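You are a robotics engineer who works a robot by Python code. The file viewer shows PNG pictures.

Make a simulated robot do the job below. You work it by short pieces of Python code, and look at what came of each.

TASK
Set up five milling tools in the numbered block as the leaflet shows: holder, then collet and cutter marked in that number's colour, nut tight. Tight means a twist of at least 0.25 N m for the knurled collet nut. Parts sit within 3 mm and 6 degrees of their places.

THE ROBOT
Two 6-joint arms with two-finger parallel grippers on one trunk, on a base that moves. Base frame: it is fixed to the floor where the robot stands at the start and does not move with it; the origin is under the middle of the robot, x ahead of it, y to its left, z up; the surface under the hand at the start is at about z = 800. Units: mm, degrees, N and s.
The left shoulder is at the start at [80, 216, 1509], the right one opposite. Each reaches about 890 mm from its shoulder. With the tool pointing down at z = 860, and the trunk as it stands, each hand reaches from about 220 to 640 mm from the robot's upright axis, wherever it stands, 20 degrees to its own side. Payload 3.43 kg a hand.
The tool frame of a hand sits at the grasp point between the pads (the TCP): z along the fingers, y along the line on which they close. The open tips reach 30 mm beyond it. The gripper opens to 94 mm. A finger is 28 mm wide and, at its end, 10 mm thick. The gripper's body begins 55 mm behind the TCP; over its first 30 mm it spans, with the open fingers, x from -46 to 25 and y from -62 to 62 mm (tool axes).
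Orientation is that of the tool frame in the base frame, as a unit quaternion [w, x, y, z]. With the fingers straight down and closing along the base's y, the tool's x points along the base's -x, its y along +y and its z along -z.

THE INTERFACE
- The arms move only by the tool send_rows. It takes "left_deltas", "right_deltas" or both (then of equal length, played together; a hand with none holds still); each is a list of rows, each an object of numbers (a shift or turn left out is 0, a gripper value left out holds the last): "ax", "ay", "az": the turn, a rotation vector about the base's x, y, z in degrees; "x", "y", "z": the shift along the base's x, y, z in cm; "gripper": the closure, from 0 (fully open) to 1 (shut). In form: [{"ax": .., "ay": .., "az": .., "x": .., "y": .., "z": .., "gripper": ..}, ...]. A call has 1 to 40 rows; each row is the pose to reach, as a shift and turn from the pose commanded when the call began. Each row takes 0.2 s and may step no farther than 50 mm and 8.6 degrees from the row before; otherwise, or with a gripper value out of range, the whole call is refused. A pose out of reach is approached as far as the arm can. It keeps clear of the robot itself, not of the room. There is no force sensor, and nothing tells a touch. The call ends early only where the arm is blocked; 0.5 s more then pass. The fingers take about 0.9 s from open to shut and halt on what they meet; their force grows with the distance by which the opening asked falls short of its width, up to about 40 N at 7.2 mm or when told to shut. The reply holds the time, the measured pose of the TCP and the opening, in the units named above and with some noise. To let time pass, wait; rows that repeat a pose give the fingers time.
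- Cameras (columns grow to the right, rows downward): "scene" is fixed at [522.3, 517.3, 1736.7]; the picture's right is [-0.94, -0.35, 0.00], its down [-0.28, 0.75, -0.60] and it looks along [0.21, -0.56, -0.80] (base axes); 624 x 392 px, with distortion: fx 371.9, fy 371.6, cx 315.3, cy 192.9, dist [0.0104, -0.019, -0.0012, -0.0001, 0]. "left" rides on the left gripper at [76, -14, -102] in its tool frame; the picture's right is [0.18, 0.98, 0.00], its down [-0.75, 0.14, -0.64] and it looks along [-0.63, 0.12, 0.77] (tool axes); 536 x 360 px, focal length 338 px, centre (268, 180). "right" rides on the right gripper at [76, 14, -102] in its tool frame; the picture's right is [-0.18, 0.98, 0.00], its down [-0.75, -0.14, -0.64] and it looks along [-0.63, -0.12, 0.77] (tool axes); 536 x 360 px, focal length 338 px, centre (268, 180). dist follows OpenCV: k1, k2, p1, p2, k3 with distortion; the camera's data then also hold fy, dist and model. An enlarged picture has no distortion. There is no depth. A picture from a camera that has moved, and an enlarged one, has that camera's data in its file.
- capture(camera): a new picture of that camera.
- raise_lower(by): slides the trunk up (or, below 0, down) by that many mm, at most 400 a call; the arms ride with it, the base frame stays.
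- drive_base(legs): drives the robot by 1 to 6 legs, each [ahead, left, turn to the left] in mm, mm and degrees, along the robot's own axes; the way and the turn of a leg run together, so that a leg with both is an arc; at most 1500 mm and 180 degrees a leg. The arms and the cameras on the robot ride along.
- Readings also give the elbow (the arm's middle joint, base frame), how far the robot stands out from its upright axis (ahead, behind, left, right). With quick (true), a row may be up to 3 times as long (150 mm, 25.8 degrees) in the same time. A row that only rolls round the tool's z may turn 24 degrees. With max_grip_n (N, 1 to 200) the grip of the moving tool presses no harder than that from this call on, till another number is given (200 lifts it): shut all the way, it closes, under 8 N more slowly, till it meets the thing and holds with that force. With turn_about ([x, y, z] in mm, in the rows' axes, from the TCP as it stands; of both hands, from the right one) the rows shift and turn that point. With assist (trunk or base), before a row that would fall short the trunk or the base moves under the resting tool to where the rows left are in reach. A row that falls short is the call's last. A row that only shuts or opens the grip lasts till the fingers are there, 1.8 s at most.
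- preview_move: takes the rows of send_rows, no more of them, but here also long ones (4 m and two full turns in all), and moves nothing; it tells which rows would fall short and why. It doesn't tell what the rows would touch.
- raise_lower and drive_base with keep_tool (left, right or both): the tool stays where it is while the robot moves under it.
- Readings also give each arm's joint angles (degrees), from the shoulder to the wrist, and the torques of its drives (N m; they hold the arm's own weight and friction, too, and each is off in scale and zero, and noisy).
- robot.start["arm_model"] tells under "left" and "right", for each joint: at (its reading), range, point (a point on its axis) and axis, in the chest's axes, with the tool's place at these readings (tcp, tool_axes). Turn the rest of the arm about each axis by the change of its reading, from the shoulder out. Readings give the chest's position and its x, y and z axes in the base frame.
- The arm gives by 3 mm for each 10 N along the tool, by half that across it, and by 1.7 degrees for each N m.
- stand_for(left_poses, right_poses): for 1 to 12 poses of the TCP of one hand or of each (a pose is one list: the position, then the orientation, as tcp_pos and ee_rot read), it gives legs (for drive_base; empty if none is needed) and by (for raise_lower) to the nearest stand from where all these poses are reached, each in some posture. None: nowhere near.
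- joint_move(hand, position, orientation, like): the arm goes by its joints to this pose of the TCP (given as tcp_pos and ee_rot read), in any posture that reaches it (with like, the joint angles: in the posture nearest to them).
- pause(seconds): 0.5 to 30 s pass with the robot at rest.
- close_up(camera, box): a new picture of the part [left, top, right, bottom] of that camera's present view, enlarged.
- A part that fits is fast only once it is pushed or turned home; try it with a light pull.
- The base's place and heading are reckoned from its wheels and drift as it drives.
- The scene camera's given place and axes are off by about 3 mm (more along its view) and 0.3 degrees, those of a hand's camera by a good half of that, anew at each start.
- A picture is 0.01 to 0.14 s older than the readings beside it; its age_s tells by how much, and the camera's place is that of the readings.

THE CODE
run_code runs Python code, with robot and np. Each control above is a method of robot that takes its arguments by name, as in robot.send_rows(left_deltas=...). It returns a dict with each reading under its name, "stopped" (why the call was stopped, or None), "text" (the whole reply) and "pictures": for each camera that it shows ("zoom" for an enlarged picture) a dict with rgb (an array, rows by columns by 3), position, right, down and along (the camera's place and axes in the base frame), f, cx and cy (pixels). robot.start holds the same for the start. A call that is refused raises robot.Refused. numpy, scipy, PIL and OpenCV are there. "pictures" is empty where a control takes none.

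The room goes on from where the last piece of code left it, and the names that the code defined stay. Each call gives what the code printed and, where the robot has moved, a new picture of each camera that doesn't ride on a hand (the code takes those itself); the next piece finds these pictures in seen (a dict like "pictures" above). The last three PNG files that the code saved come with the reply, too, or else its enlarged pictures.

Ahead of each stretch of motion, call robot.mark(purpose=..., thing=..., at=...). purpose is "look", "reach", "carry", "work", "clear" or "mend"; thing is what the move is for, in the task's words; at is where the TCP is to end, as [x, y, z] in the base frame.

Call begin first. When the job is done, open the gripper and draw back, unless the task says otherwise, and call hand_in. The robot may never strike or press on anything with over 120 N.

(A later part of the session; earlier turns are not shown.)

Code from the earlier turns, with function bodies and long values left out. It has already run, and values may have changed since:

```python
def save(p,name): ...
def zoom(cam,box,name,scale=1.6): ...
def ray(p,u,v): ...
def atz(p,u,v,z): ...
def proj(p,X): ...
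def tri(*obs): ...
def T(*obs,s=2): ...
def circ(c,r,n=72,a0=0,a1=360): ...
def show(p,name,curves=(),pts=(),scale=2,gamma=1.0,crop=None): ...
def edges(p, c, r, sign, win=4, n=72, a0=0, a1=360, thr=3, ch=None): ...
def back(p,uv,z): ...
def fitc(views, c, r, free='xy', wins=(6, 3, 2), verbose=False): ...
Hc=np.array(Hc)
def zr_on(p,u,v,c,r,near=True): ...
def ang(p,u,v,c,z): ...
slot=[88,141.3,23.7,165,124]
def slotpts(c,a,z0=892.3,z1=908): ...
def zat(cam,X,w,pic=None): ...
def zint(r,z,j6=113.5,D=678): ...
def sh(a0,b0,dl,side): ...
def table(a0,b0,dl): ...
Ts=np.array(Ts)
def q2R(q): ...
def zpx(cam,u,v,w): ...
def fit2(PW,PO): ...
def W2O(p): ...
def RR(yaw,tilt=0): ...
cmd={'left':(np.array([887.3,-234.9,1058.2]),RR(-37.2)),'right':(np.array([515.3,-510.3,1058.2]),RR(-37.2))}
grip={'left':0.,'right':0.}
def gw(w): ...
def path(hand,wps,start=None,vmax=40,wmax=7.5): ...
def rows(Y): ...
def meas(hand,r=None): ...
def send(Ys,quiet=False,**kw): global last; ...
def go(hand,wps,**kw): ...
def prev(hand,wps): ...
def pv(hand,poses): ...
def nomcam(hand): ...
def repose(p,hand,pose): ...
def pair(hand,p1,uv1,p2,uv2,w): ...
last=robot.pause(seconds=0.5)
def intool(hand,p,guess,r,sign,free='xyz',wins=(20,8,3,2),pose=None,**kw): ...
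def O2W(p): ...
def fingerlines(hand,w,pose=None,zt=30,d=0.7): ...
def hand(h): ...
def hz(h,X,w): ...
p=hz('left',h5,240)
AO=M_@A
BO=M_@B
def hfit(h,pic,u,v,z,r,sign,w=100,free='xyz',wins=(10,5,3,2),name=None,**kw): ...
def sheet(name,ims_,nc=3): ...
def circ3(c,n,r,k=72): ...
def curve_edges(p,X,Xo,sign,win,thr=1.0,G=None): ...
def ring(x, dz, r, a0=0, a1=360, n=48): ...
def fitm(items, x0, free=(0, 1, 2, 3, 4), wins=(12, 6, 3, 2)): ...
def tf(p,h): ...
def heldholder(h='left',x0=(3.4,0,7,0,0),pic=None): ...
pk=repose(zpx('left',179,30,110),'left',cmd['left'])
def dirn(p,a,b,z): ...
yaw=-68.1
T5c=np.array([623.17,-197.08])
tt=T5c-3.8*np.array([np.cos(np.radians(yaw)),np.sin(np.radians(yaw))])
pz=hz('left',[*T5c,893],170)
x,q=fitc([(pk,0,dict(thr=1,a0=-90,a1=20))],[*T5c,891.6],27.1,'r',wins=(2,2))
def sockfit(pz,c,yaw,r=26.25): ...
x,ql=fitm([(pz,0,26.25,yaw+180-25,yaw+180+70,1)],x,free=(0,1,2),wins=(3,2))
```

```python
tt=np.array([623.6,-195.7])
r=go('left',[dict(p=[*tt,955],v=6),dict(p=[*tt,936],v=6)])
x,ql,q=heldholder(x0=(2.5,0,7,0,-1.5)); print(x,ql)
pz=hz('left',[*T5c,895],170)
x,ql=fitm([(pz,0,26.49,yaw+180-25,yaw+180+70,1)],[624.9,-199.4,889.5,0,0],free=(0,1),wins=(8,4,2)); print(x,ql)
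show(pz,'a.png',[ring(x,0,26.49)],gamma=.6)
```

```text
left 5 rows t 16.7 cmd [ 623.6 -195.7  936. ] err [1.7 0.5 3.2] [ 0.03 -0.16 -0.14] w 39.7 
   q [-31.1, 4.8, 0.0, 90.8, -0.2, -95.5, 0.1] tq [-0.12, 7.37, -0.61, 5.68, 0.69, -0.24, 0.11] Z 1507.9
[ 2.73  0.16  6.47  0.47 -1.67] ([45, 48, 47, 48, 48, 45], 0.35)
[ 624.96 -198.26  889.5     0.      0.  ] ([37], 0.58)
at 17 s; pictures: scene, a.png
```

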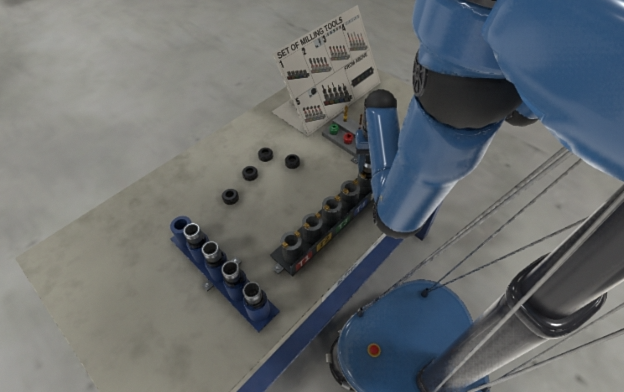

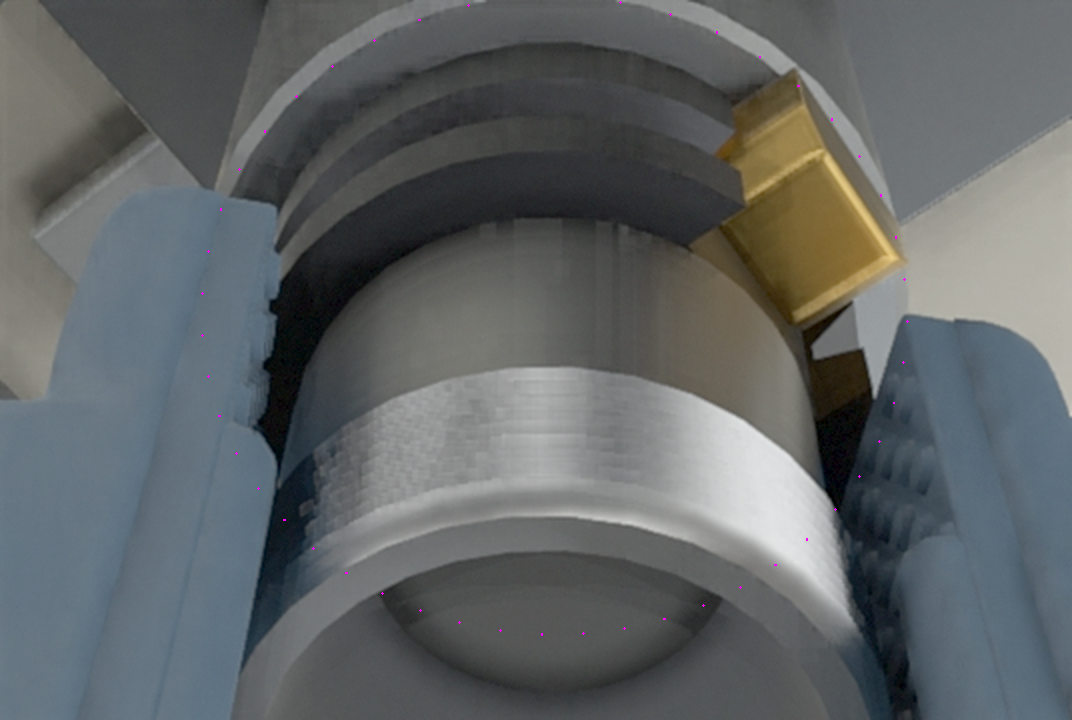

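```python
def simfit(PW,PO):
    a=np.array([complex(*p[:2]) for p in PW]); b=np.array([complex(*p[:2]) for p in PO])
    s=np.vdot(a-a.mean(),b-b.mean())/np.vdot(a-a.mean(),a-a.mean()); t=b.mean()-s*a.mean()
    f=lambda p:(lambda z:np.array([z.real,z.imag]))(s*complex(*p[:2])+t)
    return f,abs(s),np.degrees(np.angle(s)),np.array([f(p)-np.array(o[:2]) for p,o in zip(PW,PO)])
LW=[Hc[4],Ts[4]]; LO=[[1042.5,159.1],[624.9,-199.4]]
fL=simfit(LW,LO)[0]
def release(h,w,n=2):
    Y=np.zeros((1,7)); Y[:,6]=gw(w); return Y
def after(h,Y0,wps,**kw):
    # rows Y0 (no turn), then a path on from their end
    g=grip[h]; grip[h]=Y0[-1,6]; Y=path(h,wps,start=(cmd[h][0]+Y0[-1,:3],cmd[h][1]),**kw); grip[h]=g
    Y[:,:3]+=Y0[-1,:3]; return np.vstack([Y0,Y])
def to_holder(i,yaw):
    P=cmd['left'][0]; h=fL(Hc[i])
    robot.mark(purpose='clear',thing='holder',at=[float(P[0]),float(P[1]),1005])
    send({'left':release('left',58)},quiet=True)
    robot.mark(purpose='reach',thing='holder',at=[float(h[0]),float(h[1]),939])
    go('left',[dict(p=[P[0],P[1],995],v=28),dict(p=[h[0],h[1],1012],R=RR(yaw)),dict(p=[h[0],h[1],986],v=13)])
    p=hz('left',[*h,946],200)
    x,q=fitm([(p,0,16.45,0,360,1)],[*h,946,0,0],free=(0,1),wins=(25,12)); x,q=fitm([(p,0,16.45,0,360,1)],x,free=(0,1,2),wins=(6,3,2))
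    print('pred',h,'seen',x[:3],q)
    show(p,'a.png',[ring(x,0,16.45)]+slotpts(x,slot[i]+1,x[2]-55,x[2]-39),gamma=.55); return x[:3]
h4=to_holder(3,10)
ps=zat('scene',Ts[4]+[0,0,25],70); show(ps,'b.png',[circ(Ts[4]+[0,0,55],16.45)],gamma=.6)
```

```text
left 17 rows t 22.0 cmd [971.97 187.35 986.  ] err [ 0.83  1.45 -0.1 ] [-0.1  -0.12 -0.02] w 57.6 
   q [40.0, 22.3, 0.0, 74.8, 0.1, -97.0, 7.1] tq [0.13, 11.84, -0.32, 4.84, 0.05, 0.05, -0.02] Z 1507.3
pred [971.97 187.35] seen [973.91 187.83 946.28] ([48], 0.11)
at 22 s; pictures: scene, a.png, b.png
```

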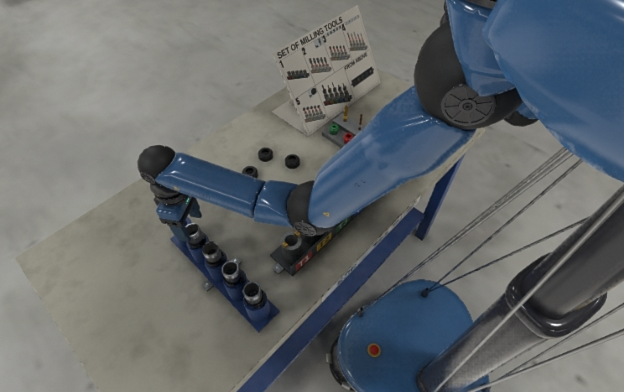

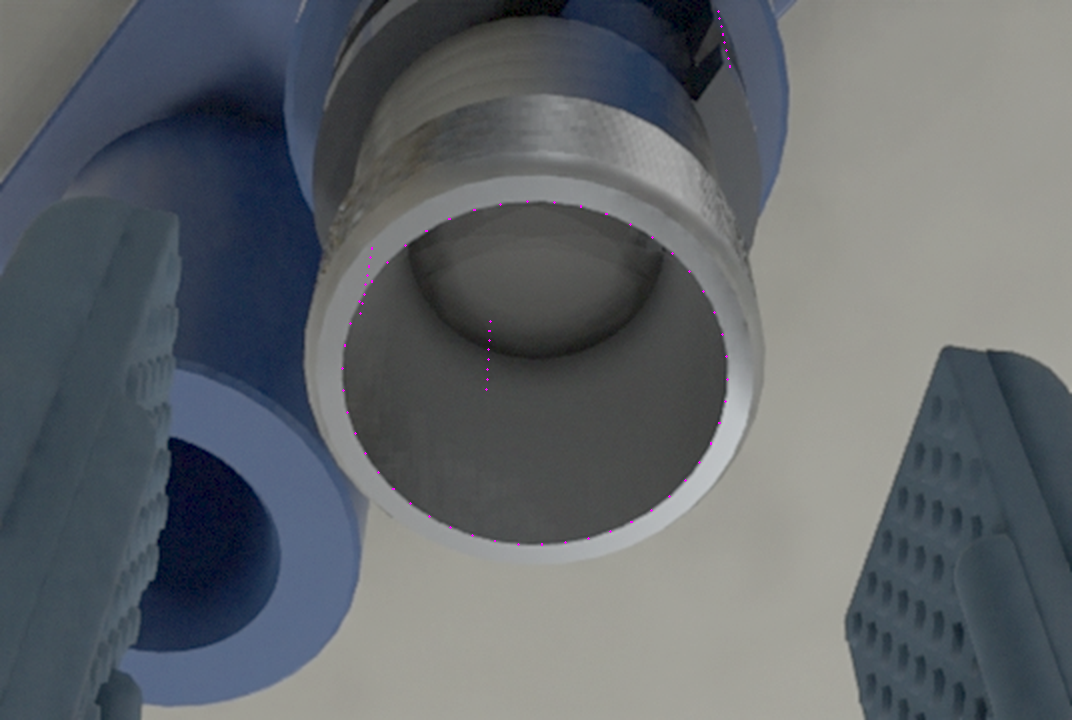

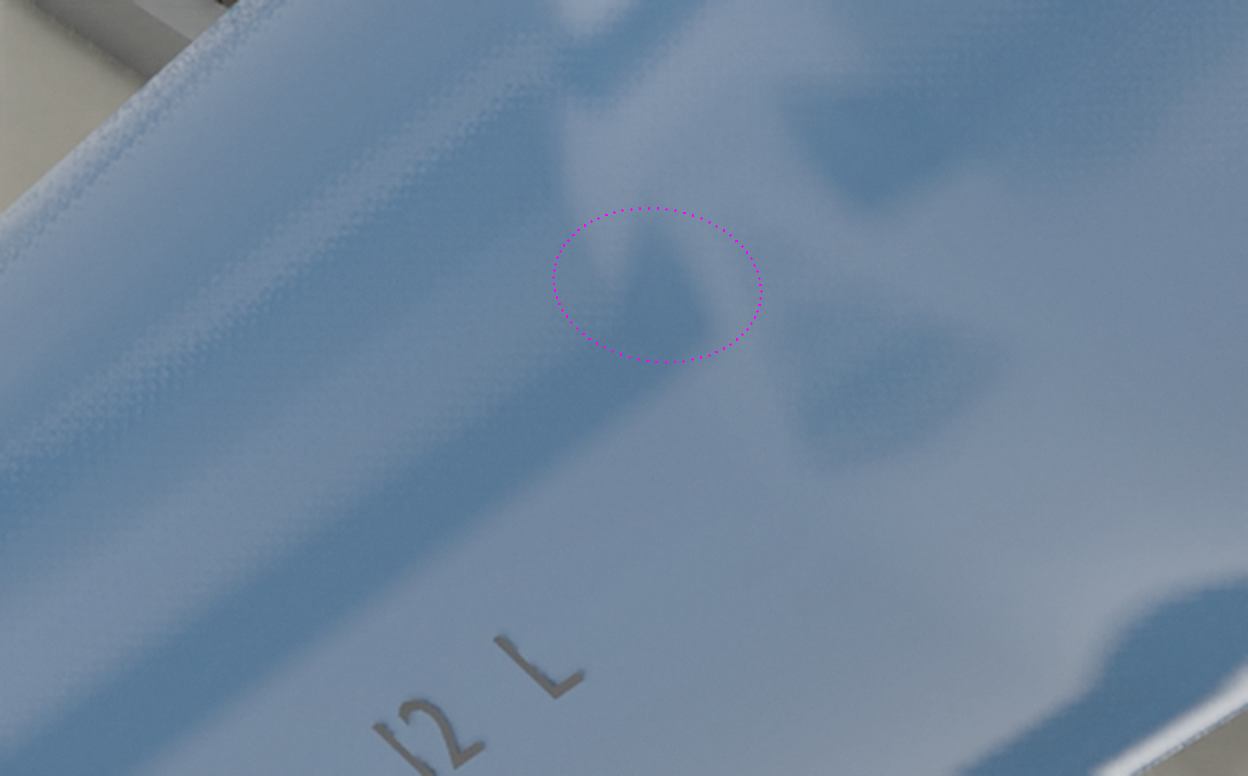

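```python
def grab_holder(h):
    Y=path('left',[dict(p=[h[0],h[1],966],v=14),dict(p=[h[0],h[1],939],v=14,g=gw(54))])
    Y=np.vstack([Y,Y[-1],Y[-1]]); Y[-1,6]=1
    send({'left':Y})
    x,ql,q=heldholder(x0=(0,0,7,0,0)); print('in hand',x,ql); return x
def carry_holder(i,yaw,xo,side=70):
    P=cmd['left'][0]; t=fL(Ts[i]); e=np.array([np.cos(np.radians(yaw)),np.sin(np.radians(yaw))]); tt=t-xo*e
    robot.mark(purpose='carry',thing='holder',at=[float(tt[0]),float(tt[1]),937])
    mid=tt+side*AO+0.5*side*BO
    go('left',[dict(p=[P[0],P[1],958],v=12),dict(p=[P[0],P[1],1030],v=26),dict(p=[*mid,1031],R=RR(yaw+(0)),v=36,w=6.5),dict(p=[*tt,1028],v=24),dict(p=[*tt,1000],v=16),dict(p=[*tt,968],v=14)])
    return look_socket(i,yaw)
def look_socket(i,yaw,x0=(0,0,7,0,0)):
    t=fL(Ts[i])
    x,ql,q=heldholder(x0=x0); print('in hand',x,ql)
    pz=hz('left',[*t,897],190)
    s,ql=fitm([(pz,0,26.49,yaw+180-50,yaw+180+50,1)],[*t,889.5,0,0],free=(0,1),wins=(16,8,4,2)); print('socket',t,s[:3],ql)
    show(pz,'a.png',[ring(s,0,26.49),ring(s,0,17.25)],gamma=.55); return x,s,pz
x=grab_holder(h4); LW.append(Hc[3]); LO.append(h4[:2])
if abs(x[0])<3 and last['left_gripper_width']>38:
    xh,s4,pz=carry_holder(3,-87.7,x[0])
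```

```text
left 5 rows t 24.2 cmd [973.91 187.83 939.  ] err [-0.01 -0.23 -0.1 ] [-0.24  0.09 -0.02] w 39.3 
   q [40.0, 23.2, 0.0, 65.2, 0.1, -88.5, 7.2] tq [0.23, 11.74, -0.81, 5.59, 0.17, -0.31, -0.07] Z 1507.3
in hand [ 0.57  0.2   6.06  0.04 -0.35] ([46, 48, 47, 48, 41, 48], 0.31)
left 26 rows t 30.5 cmd [ 654.64 -124.9   968.  ] err [ 0.56  0.7  -0.3 ] [ 0.08  0.08 -0.19] w 39.3 
   q [-21.7, -3.0, 0.0, 104.7, 0.0, -101.8, -29.0] tq [1.37, 6.79, -0.22, 7.97, 0.16, -0.06, -0.08] Z 1509.0
in hand [ 0.3   0.19  6.29  0.13 -0.96] ([44, 48, 43, 48, 44, 47], 0.42)
socket [ 654.66 -125.47] [ 657.26 -125.86  889.5 ] ([42], 0.2)
at 30 s; pictures: scene, a.png
```

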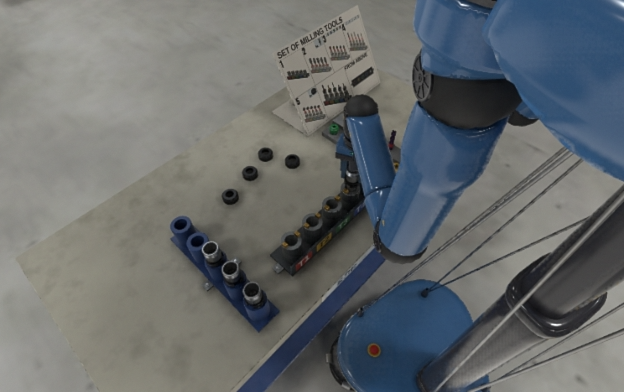

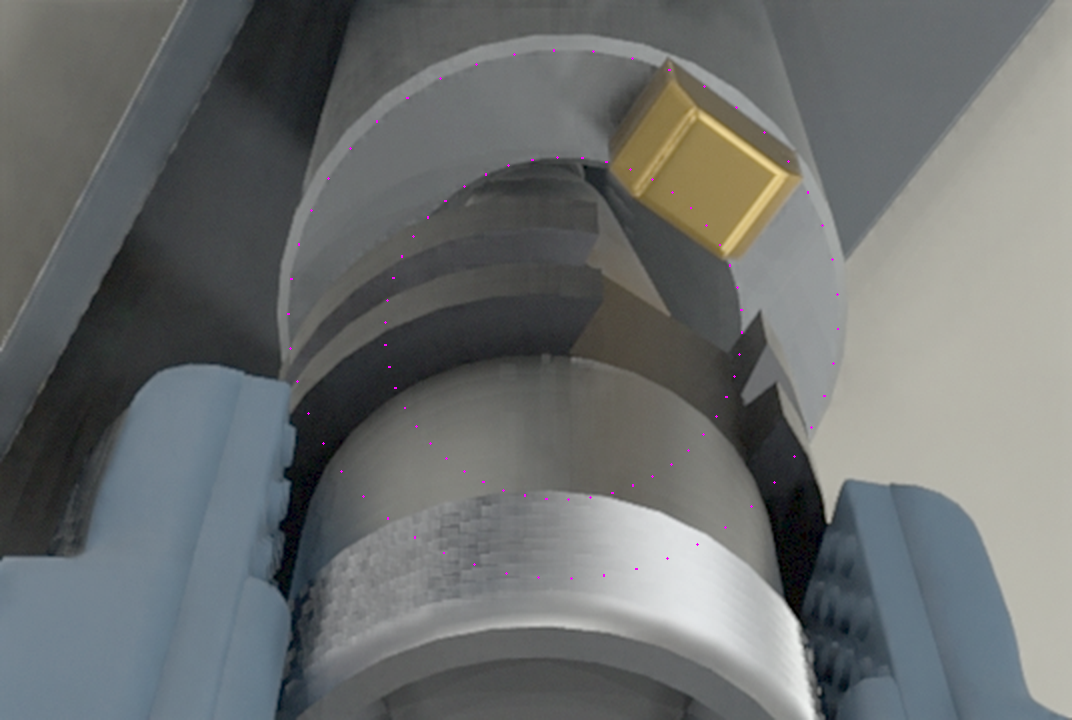

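```python
def slotcheck(pz,xh,a,b,dz=-55):
    q=tf(pz,'left'); z=xh[2]+dz
    pa,pb=[atz(q,u/2,v/2,z)[:2] for u,v in(a,b)]; d=pb-pa; n=np.array([-d[1],d[0]])/np.linalg.norm(d); m=(pa+pb)/2
    if n@m<0: n=-n
    c=m-n*21.55; an=np.degrees(np.arctan2(n[1],n[0])); an2=np.degrees(np.arctan2(m[1]-xh[1],m[0]-xh[0]))
    print('slot',round(an,1),round(an2,1),'width',np.linalg.norm(d).round(1),'centre',c); return an,an2,c
slotcheck(pz,xh,(596,203),(760,312)); slotcheck(pz,xh,(603,296),(783,410),-39)
print(dirn(pz,(697,110),(786,174),899.5),dirn(pz,(636,193),(727,257),899.5),[ang(pz,u,v,s4,899.5) for u,v in [(697,110),(786,174)]])
```

```text
slot 157.3 159.5 width 15.8 centre [ 0.24 -0.66]
slot 157.8 157.7 width 15.9 centre [ 1.05 -0.06]
(-21.0, 9.6) (-21.5, 10.0) [(78.6, 26.9), (58.1, 27.0)]
at 30 s; pictures: none, as the robot has not moved
```

```python
def seat_holder(i,s,yaw,xo,yo=0):
    R=RR(yaw); e=np.array([np.cos(np.radians(yaw)),np.sin(np.radians(yaw))]); tt=s[:2]-xo*e-yo*np.array([-e[1],e[0]])
    go('left',[dict(p=[*tt,956],R=R,v=8),dict(p=[*tt,936.5],v=6)])
    pz=hz('left',[*s[:2],897],190); show(pz,'b.png',gamma=.55)
    return last['left_tcp_pos'][2]
z=seat_holder(3,s4,-88.8,0.8)
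```

```text
left 5 rows t 31.7 cmd [ 657.25 -125.06  936.5 ] err [0.85 0.76 2.6 ] [-0.24 -0.08  0.1 ] w 39.3 
   q [-21.3, -3.0, 0.0, 99.5, 0.1, -96.3, -30.2] tq [0.87, 5.31, -0.55, 6.2, -0.04, -0.2, -0.03] Z 1509.1
at 32 s; pictures: scene, b.png
```

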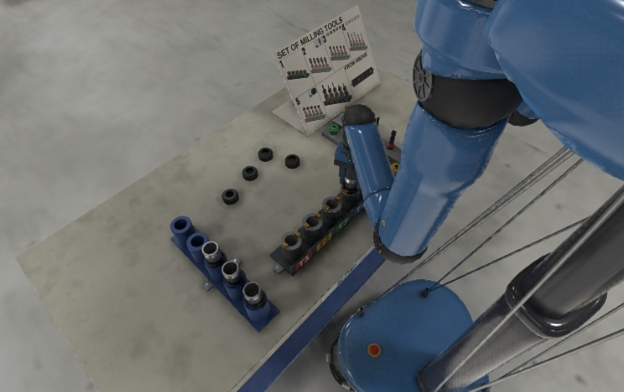

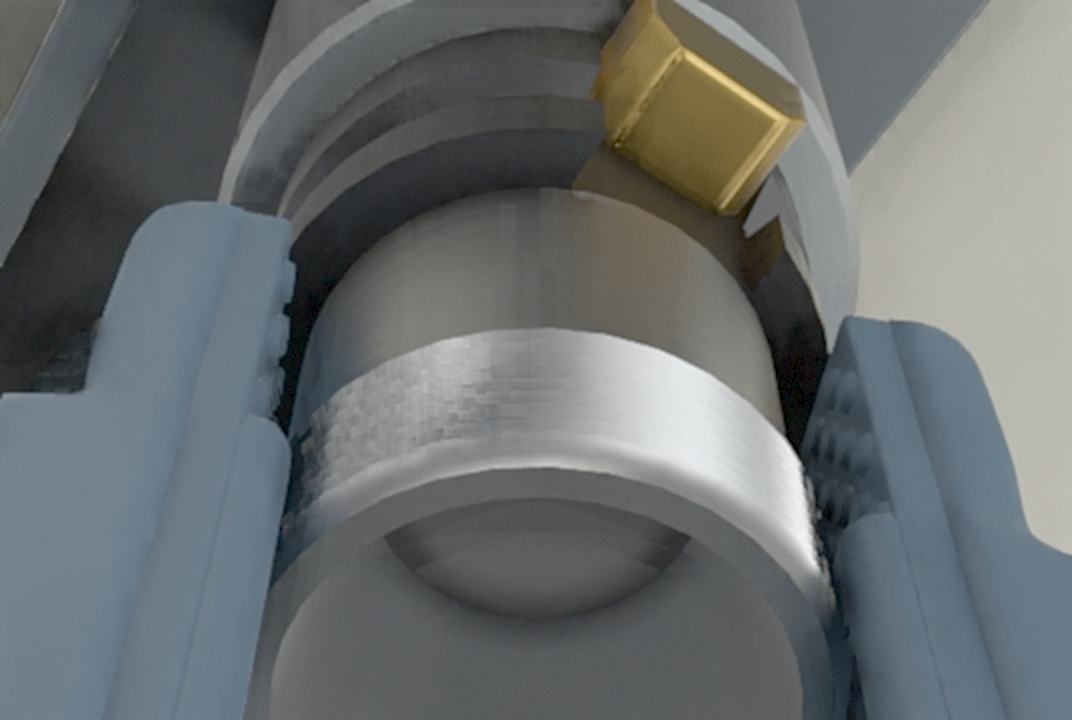

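```python
LW.append(Ts[3]); LO.append(s4[:2]); fL,sc,an,rs=simfit(LW,LO); print(sc,an,rs)
h3=to_holder(2,-6)
if np.linalg.norm(h3[:2]-fL(Hc[2]))<4 and abs(h3[2]-946)<3:
    x=grab_holder(h3); LW.append(Hc[2]); LO.append(h3[:2])
    if abs(x[0])<3 and last['left_gripper_width']>38:
        xh,s3,pz=carry_holder(2,37.8,x[0])
```

```text
1.0079935033393703 1.1635436162949453 [[ 1.05  0.12]
 [ 1.24 -0.06]
 [-0.9  -0.39]
 [-1.39  0.33]]
left 16 rows t 36.2 cmd [902.41 215.68 986.  ] err [-1.11  0.72 -1.2 ] [ 0.01  0.11 -0.07] w 58.1 
   q [44.2, 11.0, 0.0, 91.1, 0.0, -102.2, -13.1] tq [-0.36, 9.76, -0.23, 5.68, 0.03, -0.01, 0.07] Z 1509.0
pred [902.41 215.68] seen [904.92 216.59 946.25] ([48], 0.09)
left 5 rows t 38.5 cmd [904.92 216.59 939.  ] err [-0.02  0.21 -0.9 ] [0.23 0.1  0.04] w 38.6 
   q [44.2, 11.5, 0.0, 82.1, -0.2, -93.5, -13.1] tq [-0.3, 11.49, -0.33, 5.72, 0.08, 0.13, -0.04] Z 1509.0
in hand [-1.29  0.2   6.49 -0.27 -0.18] ([47, 48, 42, 47, 41, 44], 0.35)
left 19 rows t 43.5 cmd [686.67 -50.69 968.  ] err [-0.77 -1.21 -0.5 ] [ 0.03  0.25 -0.1 ] w 38.5 
   q [-9.0, -9.2, 0.0, 110.9, 0.1, -101.8, 83.8] tq [-0.2, 6.09, -0.66, 7.66, 0.11, 0.02, 0.02] Z 1509.0
in hand [-0.99  0.25  6.17 -0.21 -0.01] ([48, 48, 44, 48, 45, 48], 0.23)
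socket [685.65 -51.48] [687.6 -52.4 889.5] ([37], 0.2)
at 44 s; pictures: scene, a.png
```

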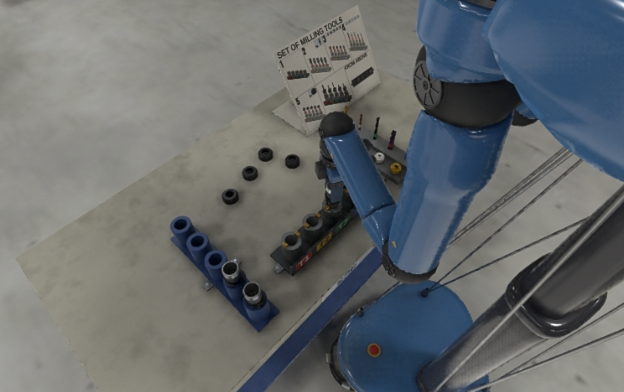

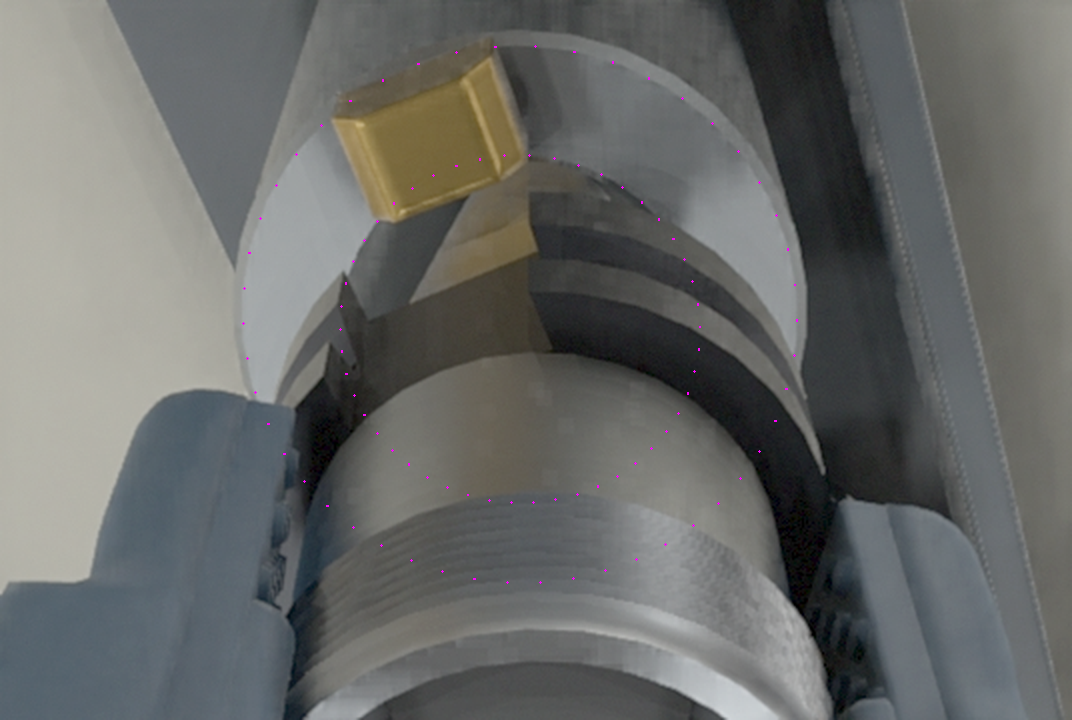

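```python
a1=slotcheck(pz,xh,(344,272),(528,192)); a2=slotcheck(pz,xh,(324,378),(530,292),-39)
print([ang(pz,u,v,s3,899.5) for u,v in [(360,122),(468,82)]])
sl=np.mean([a1[0],a1[1],a2[0],a2[1]])%360; yaw=(68.4-sl+180+90)%180-90; print(sl,yaw)
if abs(yaw-37.8)<5: seat_holder(2,s3,yaw,-0.9)
```

```text
slot -146.3 -147.5 width 15.7 centre [-1.92  0.22]
slot -146.4 -145.9 width 16.2 centre [-0.37  0.46]
[(-102.0, 26.7), (-123.0, 26.7)]
213.46281228855102 34.937187711448985
left 5 rows t 44.8 cmd [688.33 -51.88 936.5 ] err [ 0.57  0.08 13.  ] [-0.4  -0.25 -0.02] w 38.5 
   q [-8.5, -8.9, 0.0, 106.9, 0.3, -97.6, 80.6] tq [1.17, 0.14, -0.51, -1.04, 0.27, 0.4, -0.05] Z 1509.2
at 45 s; pictures: scene, b.png
```

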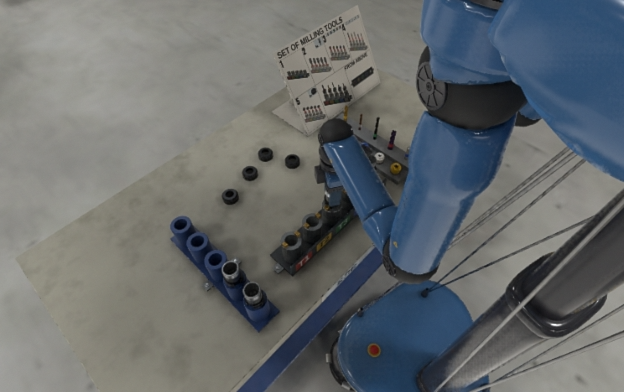

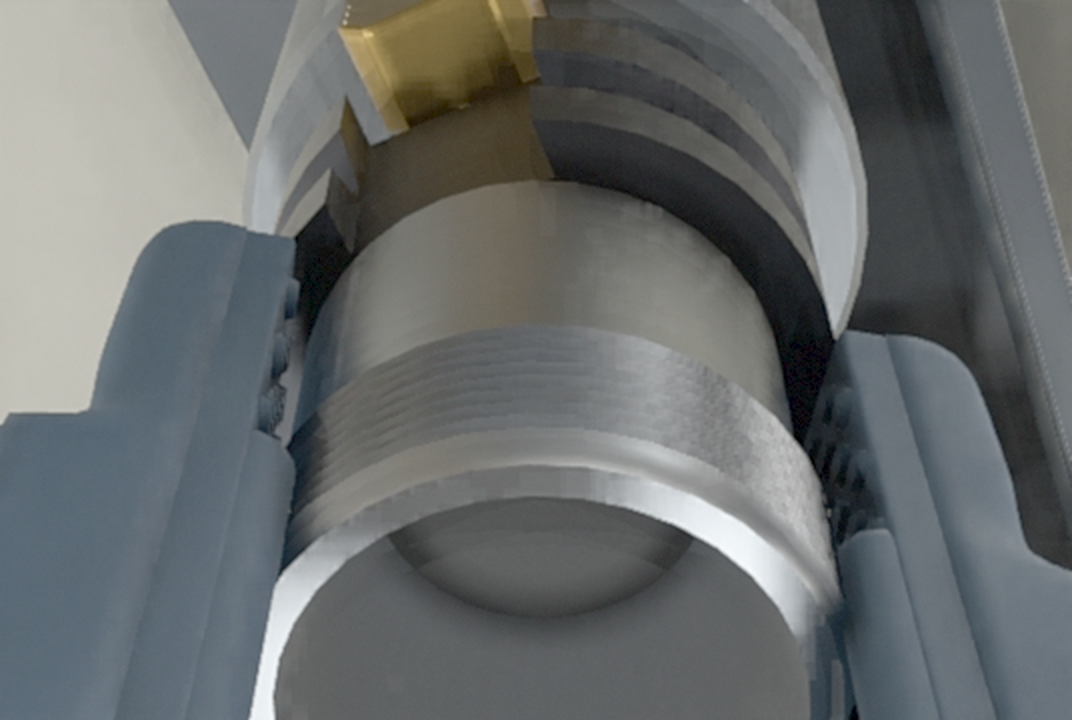

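```python
pz=hz('left',[*s3[:2],885],190)
xh2,ql,q=heldholder(x0=(-1,0,6.2,0,0)); print(xh2,ql)
qz=tf(pz,'left')
for z in (-58,-59,-60):
    s,ql=fitm([(qz,0,26.49,130,150,1),(qz,0,26.49,95,180,1),(qz,0,26.49,235,262,1)],[1,0,z,0,0],free=(0,1),wins=(16,8,4,2)); print(s,ql)
s,ql=fitm([(qz,0,26.49,95,180,1),(qz,0,26.49,235,262,1)],s,free=(0,1,2),wins=(4,2)); print(s,ql)
show(qz,'a.png',[ring(s,0,26.49)],gamma=.55)
```

```text
[-0.83  0.23  6.2  -0.08  0.73] ([48, 48, 39, 48, 45, 48], 0.22)
[  1.2   -0.18 -58.     0.     0.  ] ([33, 14, 28], 0.68)
[  1.4   -0.22 -59.     0.     0.  ] ([35, 18, 32], 0.75)
[  1.62  -0.21 -60.     0.     0.  ] ([37, 18, 32], 0.59)
[  2.41  -0.2  -64.07   0.     0.  ] ([34, 33], 0.72)
at 45 s; pictures: a.png
```

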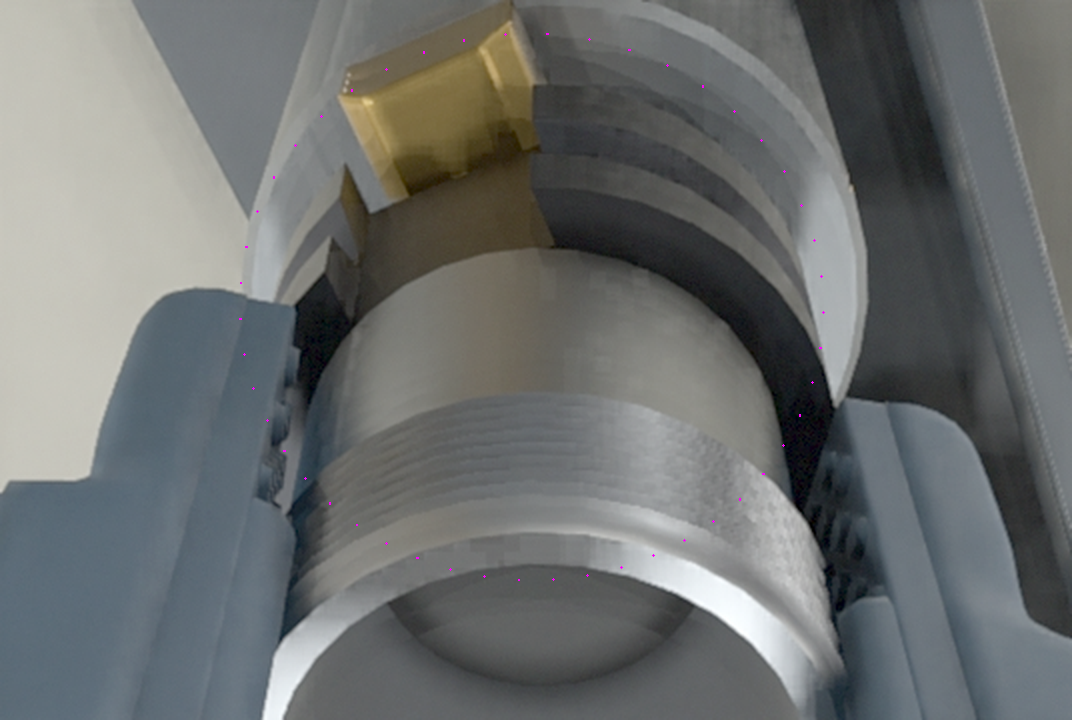

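```python
zf=xh2[2]-55
k1,k2=[atz(qz,u/2,v/2,zf)[:2] for u,v in[(362,98),(478,48)]]; d=k2-k1; n=np.array([-d[1],d[0]])/np.linalg.norm(d); n*=np.sign(n@k1)
print('key',np.degrees(np.arctan2(n[1],n[0])),np.linalg.norm(d),'socket centre',(k1+k2)/2-26.1*n)
slotcheck(pz,xh2,(345,164),(535,85))
s,ql=fitm([(qz,-.8,27.46,85,150,0),(qz,-.8,27.46,240,262,0)],[-.5,1.6,zf-10,0,0],free=(0,1),wins=(5,3,2)); print(s,ql)
s,ql=fitm([(qz,-.8,27.46,85,150,0),(qz,-.8,27.46,240,262,0)],s,free=(0,1,2),wins=(3,2)); print(s,ql)
show(qz,'a.png',[ring(s,-.8,27.46),ring(xh2,-55,23)],gamma=.55)
```

```text
key -146.87804873699181 9.664669424213821 socket centre [-2.1   0.74]
slot -147.2 -149.0 width 16.0 centre [-2.24  0.16]
[  0.06   1.61 -58.8    0.     0.  ] ([29, 44], 0.68)
[  0.46   1.65 -60.83   0.     0.  ] ([29, 46], 0.52)
at 45 s; pictures: a.png
```

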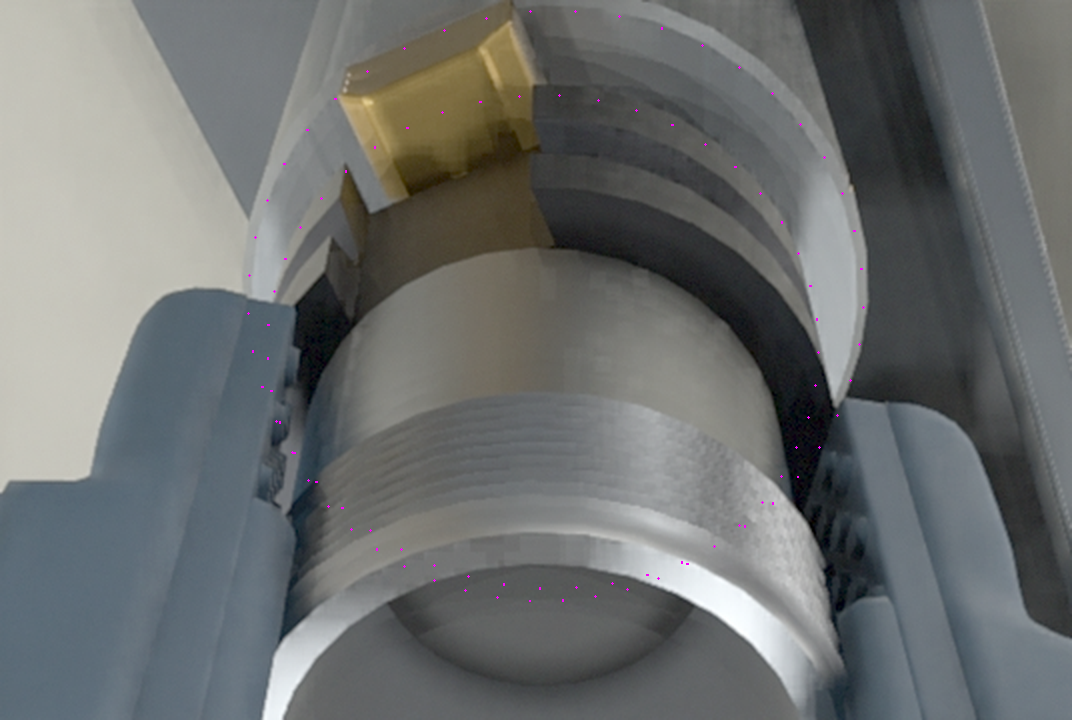

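```python
pg=tf(zpx('left',247,75,90),'left'); show(pg,'a.png',gamma=.55)
t_=np.array([-n[1],n[0]]); kc=(k1+k2)/2
for u,v in [(370,212),(535,148),(345,164),(535,85),(408,197)]:
    X=atz(qz,u/2,v/2,zf)[:2]-kc; print(round(26.1+X@n,2),round(X@t_,2))
ps=zat('scene',Ts[2]+[0,0,20],50); show(ps,'b.png',gamma=.5)
```

```text
17.83 8.18
17.52 -5.86
22.03 8.3
21.95 -7.72
17.77 4.88
at 45 s; pictures: a.png, b.png
```

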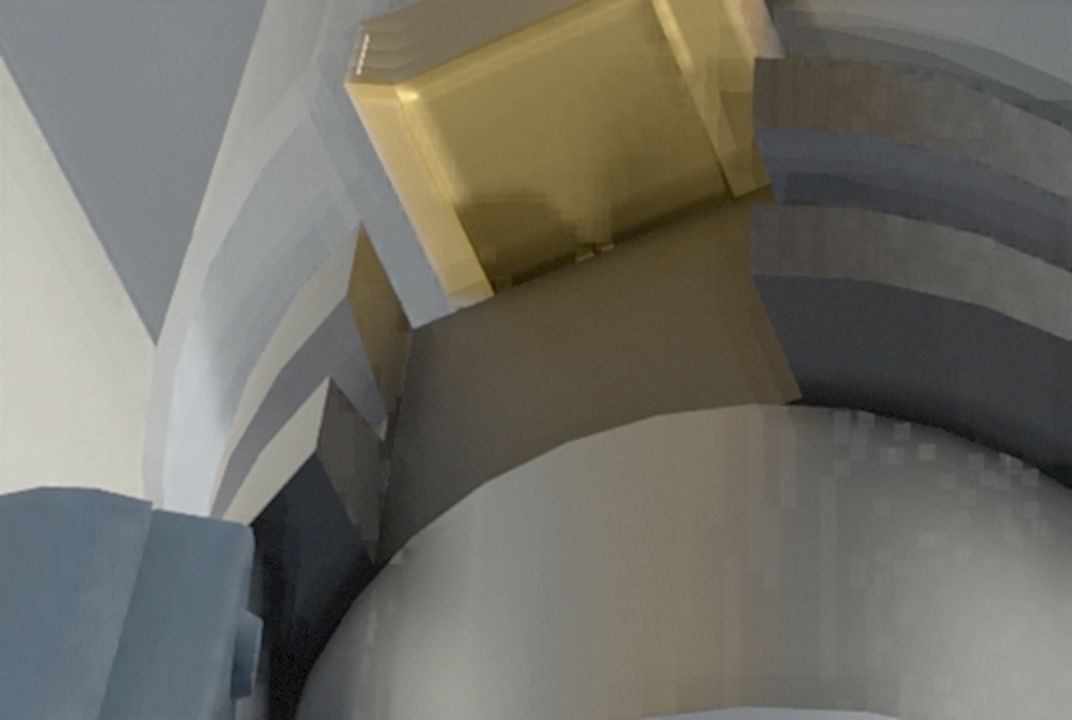

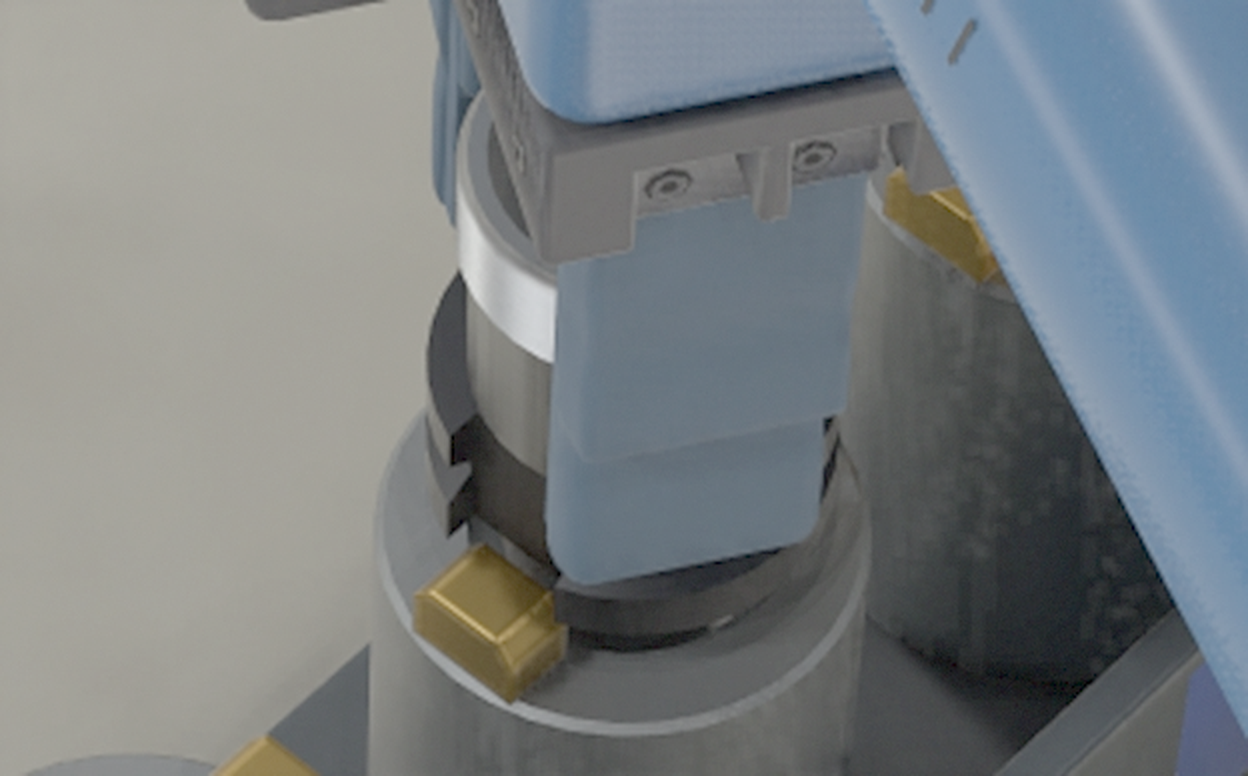

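```python
P=cmd['left'][0]; tt=P[:2]+1.0*BO
robot.mark(purpose='mend',thing='holder',at=[float(tt[0]),float(tt[1]),937])
go('left',[dict(p=[*tt,952],v=8),dict(p=[*tt,944],v=4),dict(p=[*tt,937],v=5)])
pz=hz('left',[*s3[:2],890],190); show(pz,'b.png',gamma=.55)
```

```text
left 6 rows t 46.4 cmd [688.7  -50.95 937.  ] err [0.1  0.75 2.5 ] [ 0.07 -0.22 -0.13] w 38.5 
   q [-8.9, -9.0, 0.0, 105.5, -0.2, -96.4, 81.0] tq [-0.44, 4.17, -0.51, 6.56, 0.44, -0.13, 0.0] Z 1509.5
at 46 s; pictures: scene, b.png
```

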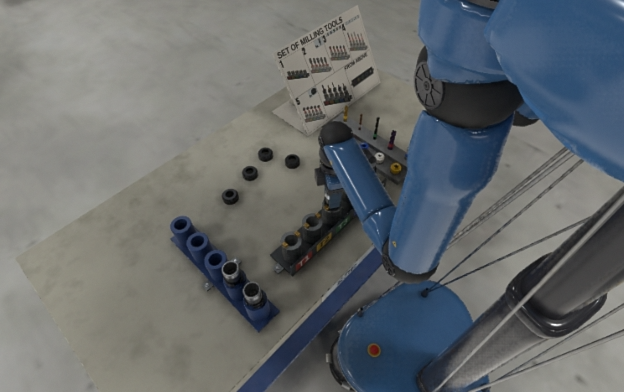

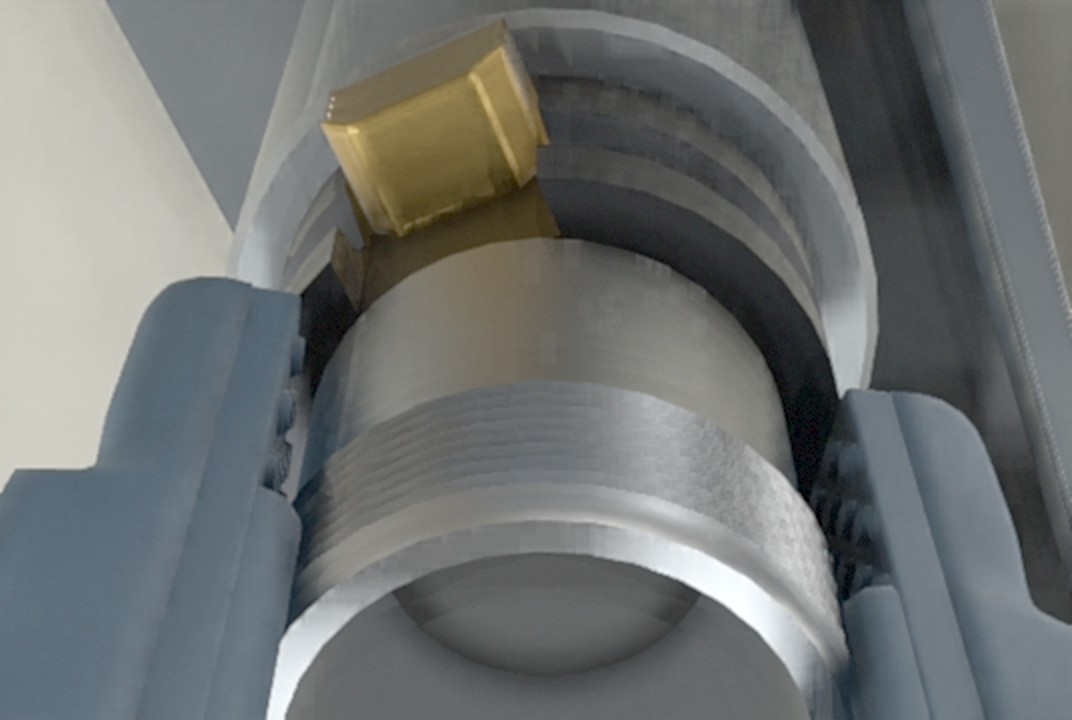

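```python
LW.append(Ts[2]); LO.append([687.9,-51.4]); fL,sc,an,rs=simfit(LW,LO); print(sc,an,rs)
h2=to_holder(1,0)
if np.linalg.norm(h2[:2]-fL(Hc[1]))<4 and abs(h2[2]-946)<3:
    x=grab_holder(h2); LW.append(Hc[1]); LO.append(h2[:2]); fL=simfit(LW,LO)[0]
    if abs(x[0])<3 and last['left_gripper_width']>38:
        xh,s2,pz=carry_holder(1,-73.8,x[0],side=55)
```

```text
1.0082797273634825 1.1264936282037195 [[ 1.99  0.18]
 [ 1.84  0.16]
 [ 0.04 -0.29]
 [-0.75  0.56]
 [-1.57 -0.75]
 [-1.55  0.15]]
left 13 rows t 50.9 cmd [832.67 244.21 986.  ] err [ 0.23 -0.21  0.2 ] [ 0.   -0.23 -0.11] w 57.3 
   q [50.2, 1.2, 0.0, 103.5, 0.0, -104.6, -13.2] tq [0.59, 7.09, -0.5, 5.39, 0.09, -0.04, 0.07] Z 1508.7
pred [832.67 244.21] seen [833.43 244.61 944.51] ([48], 0.12)
left 5 rows t 53.1 cmd [833.43 244.61 939.  ] err [ 1.97 -0.61 -1.6 ] [-0.    0.23 -0.23] w 39.3 
   q [50.0, 1.1, 0.0, 94.9, 0.0, -96.1, -13.0] tq [0.49, 8.02, -0.39, 6.39, -0.01, 0.12, 0.09] Z 1508.7
in hand [-1.71  0.41  6.81  0.08 -0.25] ([48, 48, 44, 48, 41, 48], 0.28)
left 21 rows t 57.8 cmd [716.66  21.31 968.  ] err [2.34 1.89 0.7 ] [-0.02  0.16 -0.03] w 39.1 
   q [6.2, -12.4, 0.0, 114.0, -0.1, -101.7, -42.9] tq [0.78, 4.74, -0.04, 6.91, 0.01, 0.04, 0.01] Z 1508.4
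in hand [-3.38 -0.22 10.73  0.2   0.18] ([43, 43, 48, 48, 21, 30], 0.33)
socket [716.19  22.95] [715.68  22.77 889.5 ] ([45], 0.22)
at 58 s; pictures: scene, a.png
```

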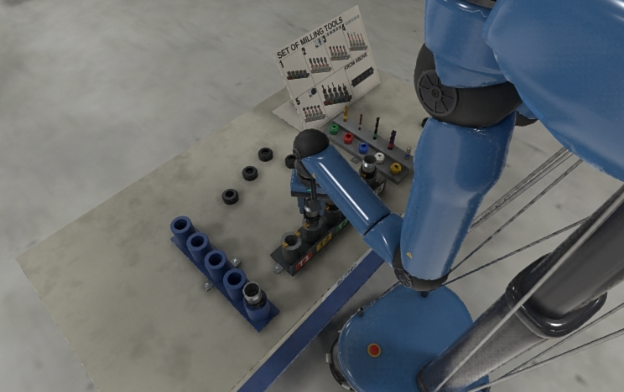

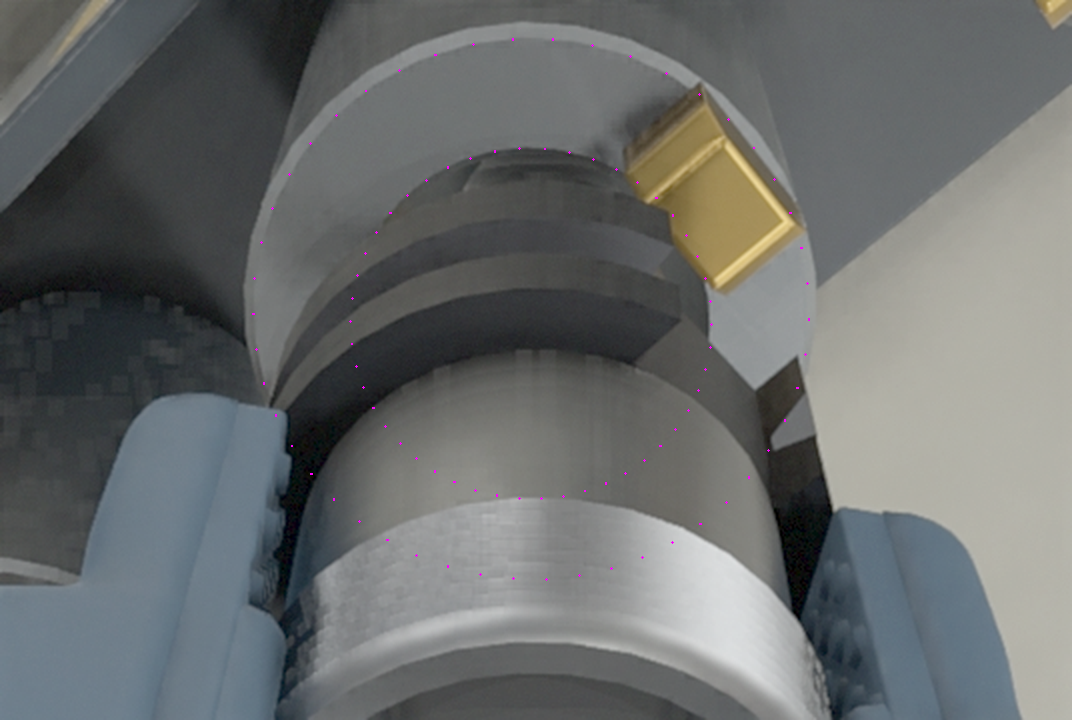

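```python
def heldholder(h='left',x0=(-1,0.2,6.5,0,0),pic=None):
    q=tf(pic or zpx(h,265,140,270),h)
    it=[(q,0,16.45,130,230,0),(q,0,16.45,-50,50,0),(q,-13,20,140,220,0),(q,-39,18,140,220,0),(q,0,16.45,50,130,0),(q,0,16.45,230,310,0)]
    x,ql=fitm(it,x0,free=(0,1,2),wins=(4,3)); x,ql=fitm(it,x,wins=(3,2))
    return x,ql,q
xh,ql,q=heldholder(); print(xh,ql); show(q,'a.png',[ring(xh,0,16.45),ring(xh,-13,20),ring(xh,-39,18),ring(xh,-55.5,23)],gamma=.55)
a1=slotcheck(pz,xh,(668,212),(799,357)); a2=slotcheck(pz,xh,(682,319),(826,478),-39)
def keycheck(pz,a,b,z=899.5):
    k1,k2=[atz(pz,u/2,v/2,z)[:2] for u,v in(a,b)]; d=k2-k1; n=BO*np.sign(((k1+k2)/2-cmd['left'][0][:2])@BO); print('key w',np.linalg.norm(d),'centre',(k1+k2)/2-26.1*n)
keycheck(pz,(724,138),(791,225))
```

```text
[-1.53  0.26  6.89 -0.25  0.77] ([19, 48, 48, 48, 42, 42], 0.33)
slot 144.3 148.1 width 15.9 centre [-3.28 -0.35]
slot 143.5 143.3 width 16.6 centre [-1.36  0.22]
key w 9.639449600890893 centre [715.67  22.99]
at 58 s; pictures: a.png
```

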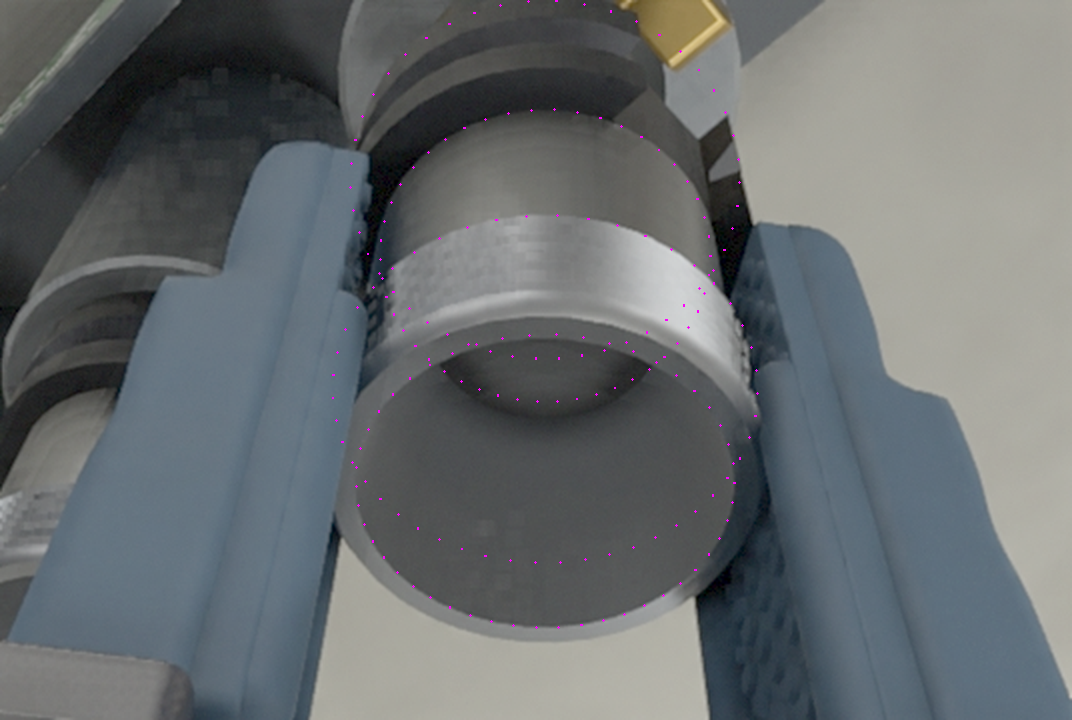

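```python
s2=np.array([715.68,22.88,889.5]); z=seat_holder(1,s2,-75.5,-2.4,-0.1)
```

```text
left 5 rows t 59.1 cmd [716.38  20.58 936.5 ] err [0.62 0.42 1.7 ] [ 0.07  0.09 -0.21] w 38.8 
   q [5.9, -12.7, 0.0, 108.8, 0.0, -96.2, -44.3] tq [0.05, 3.4, -0.6, 5.58, 0.45, -0.05, 0.15] Z 1508.4
at 59 s; pictures: scene, b.png
```

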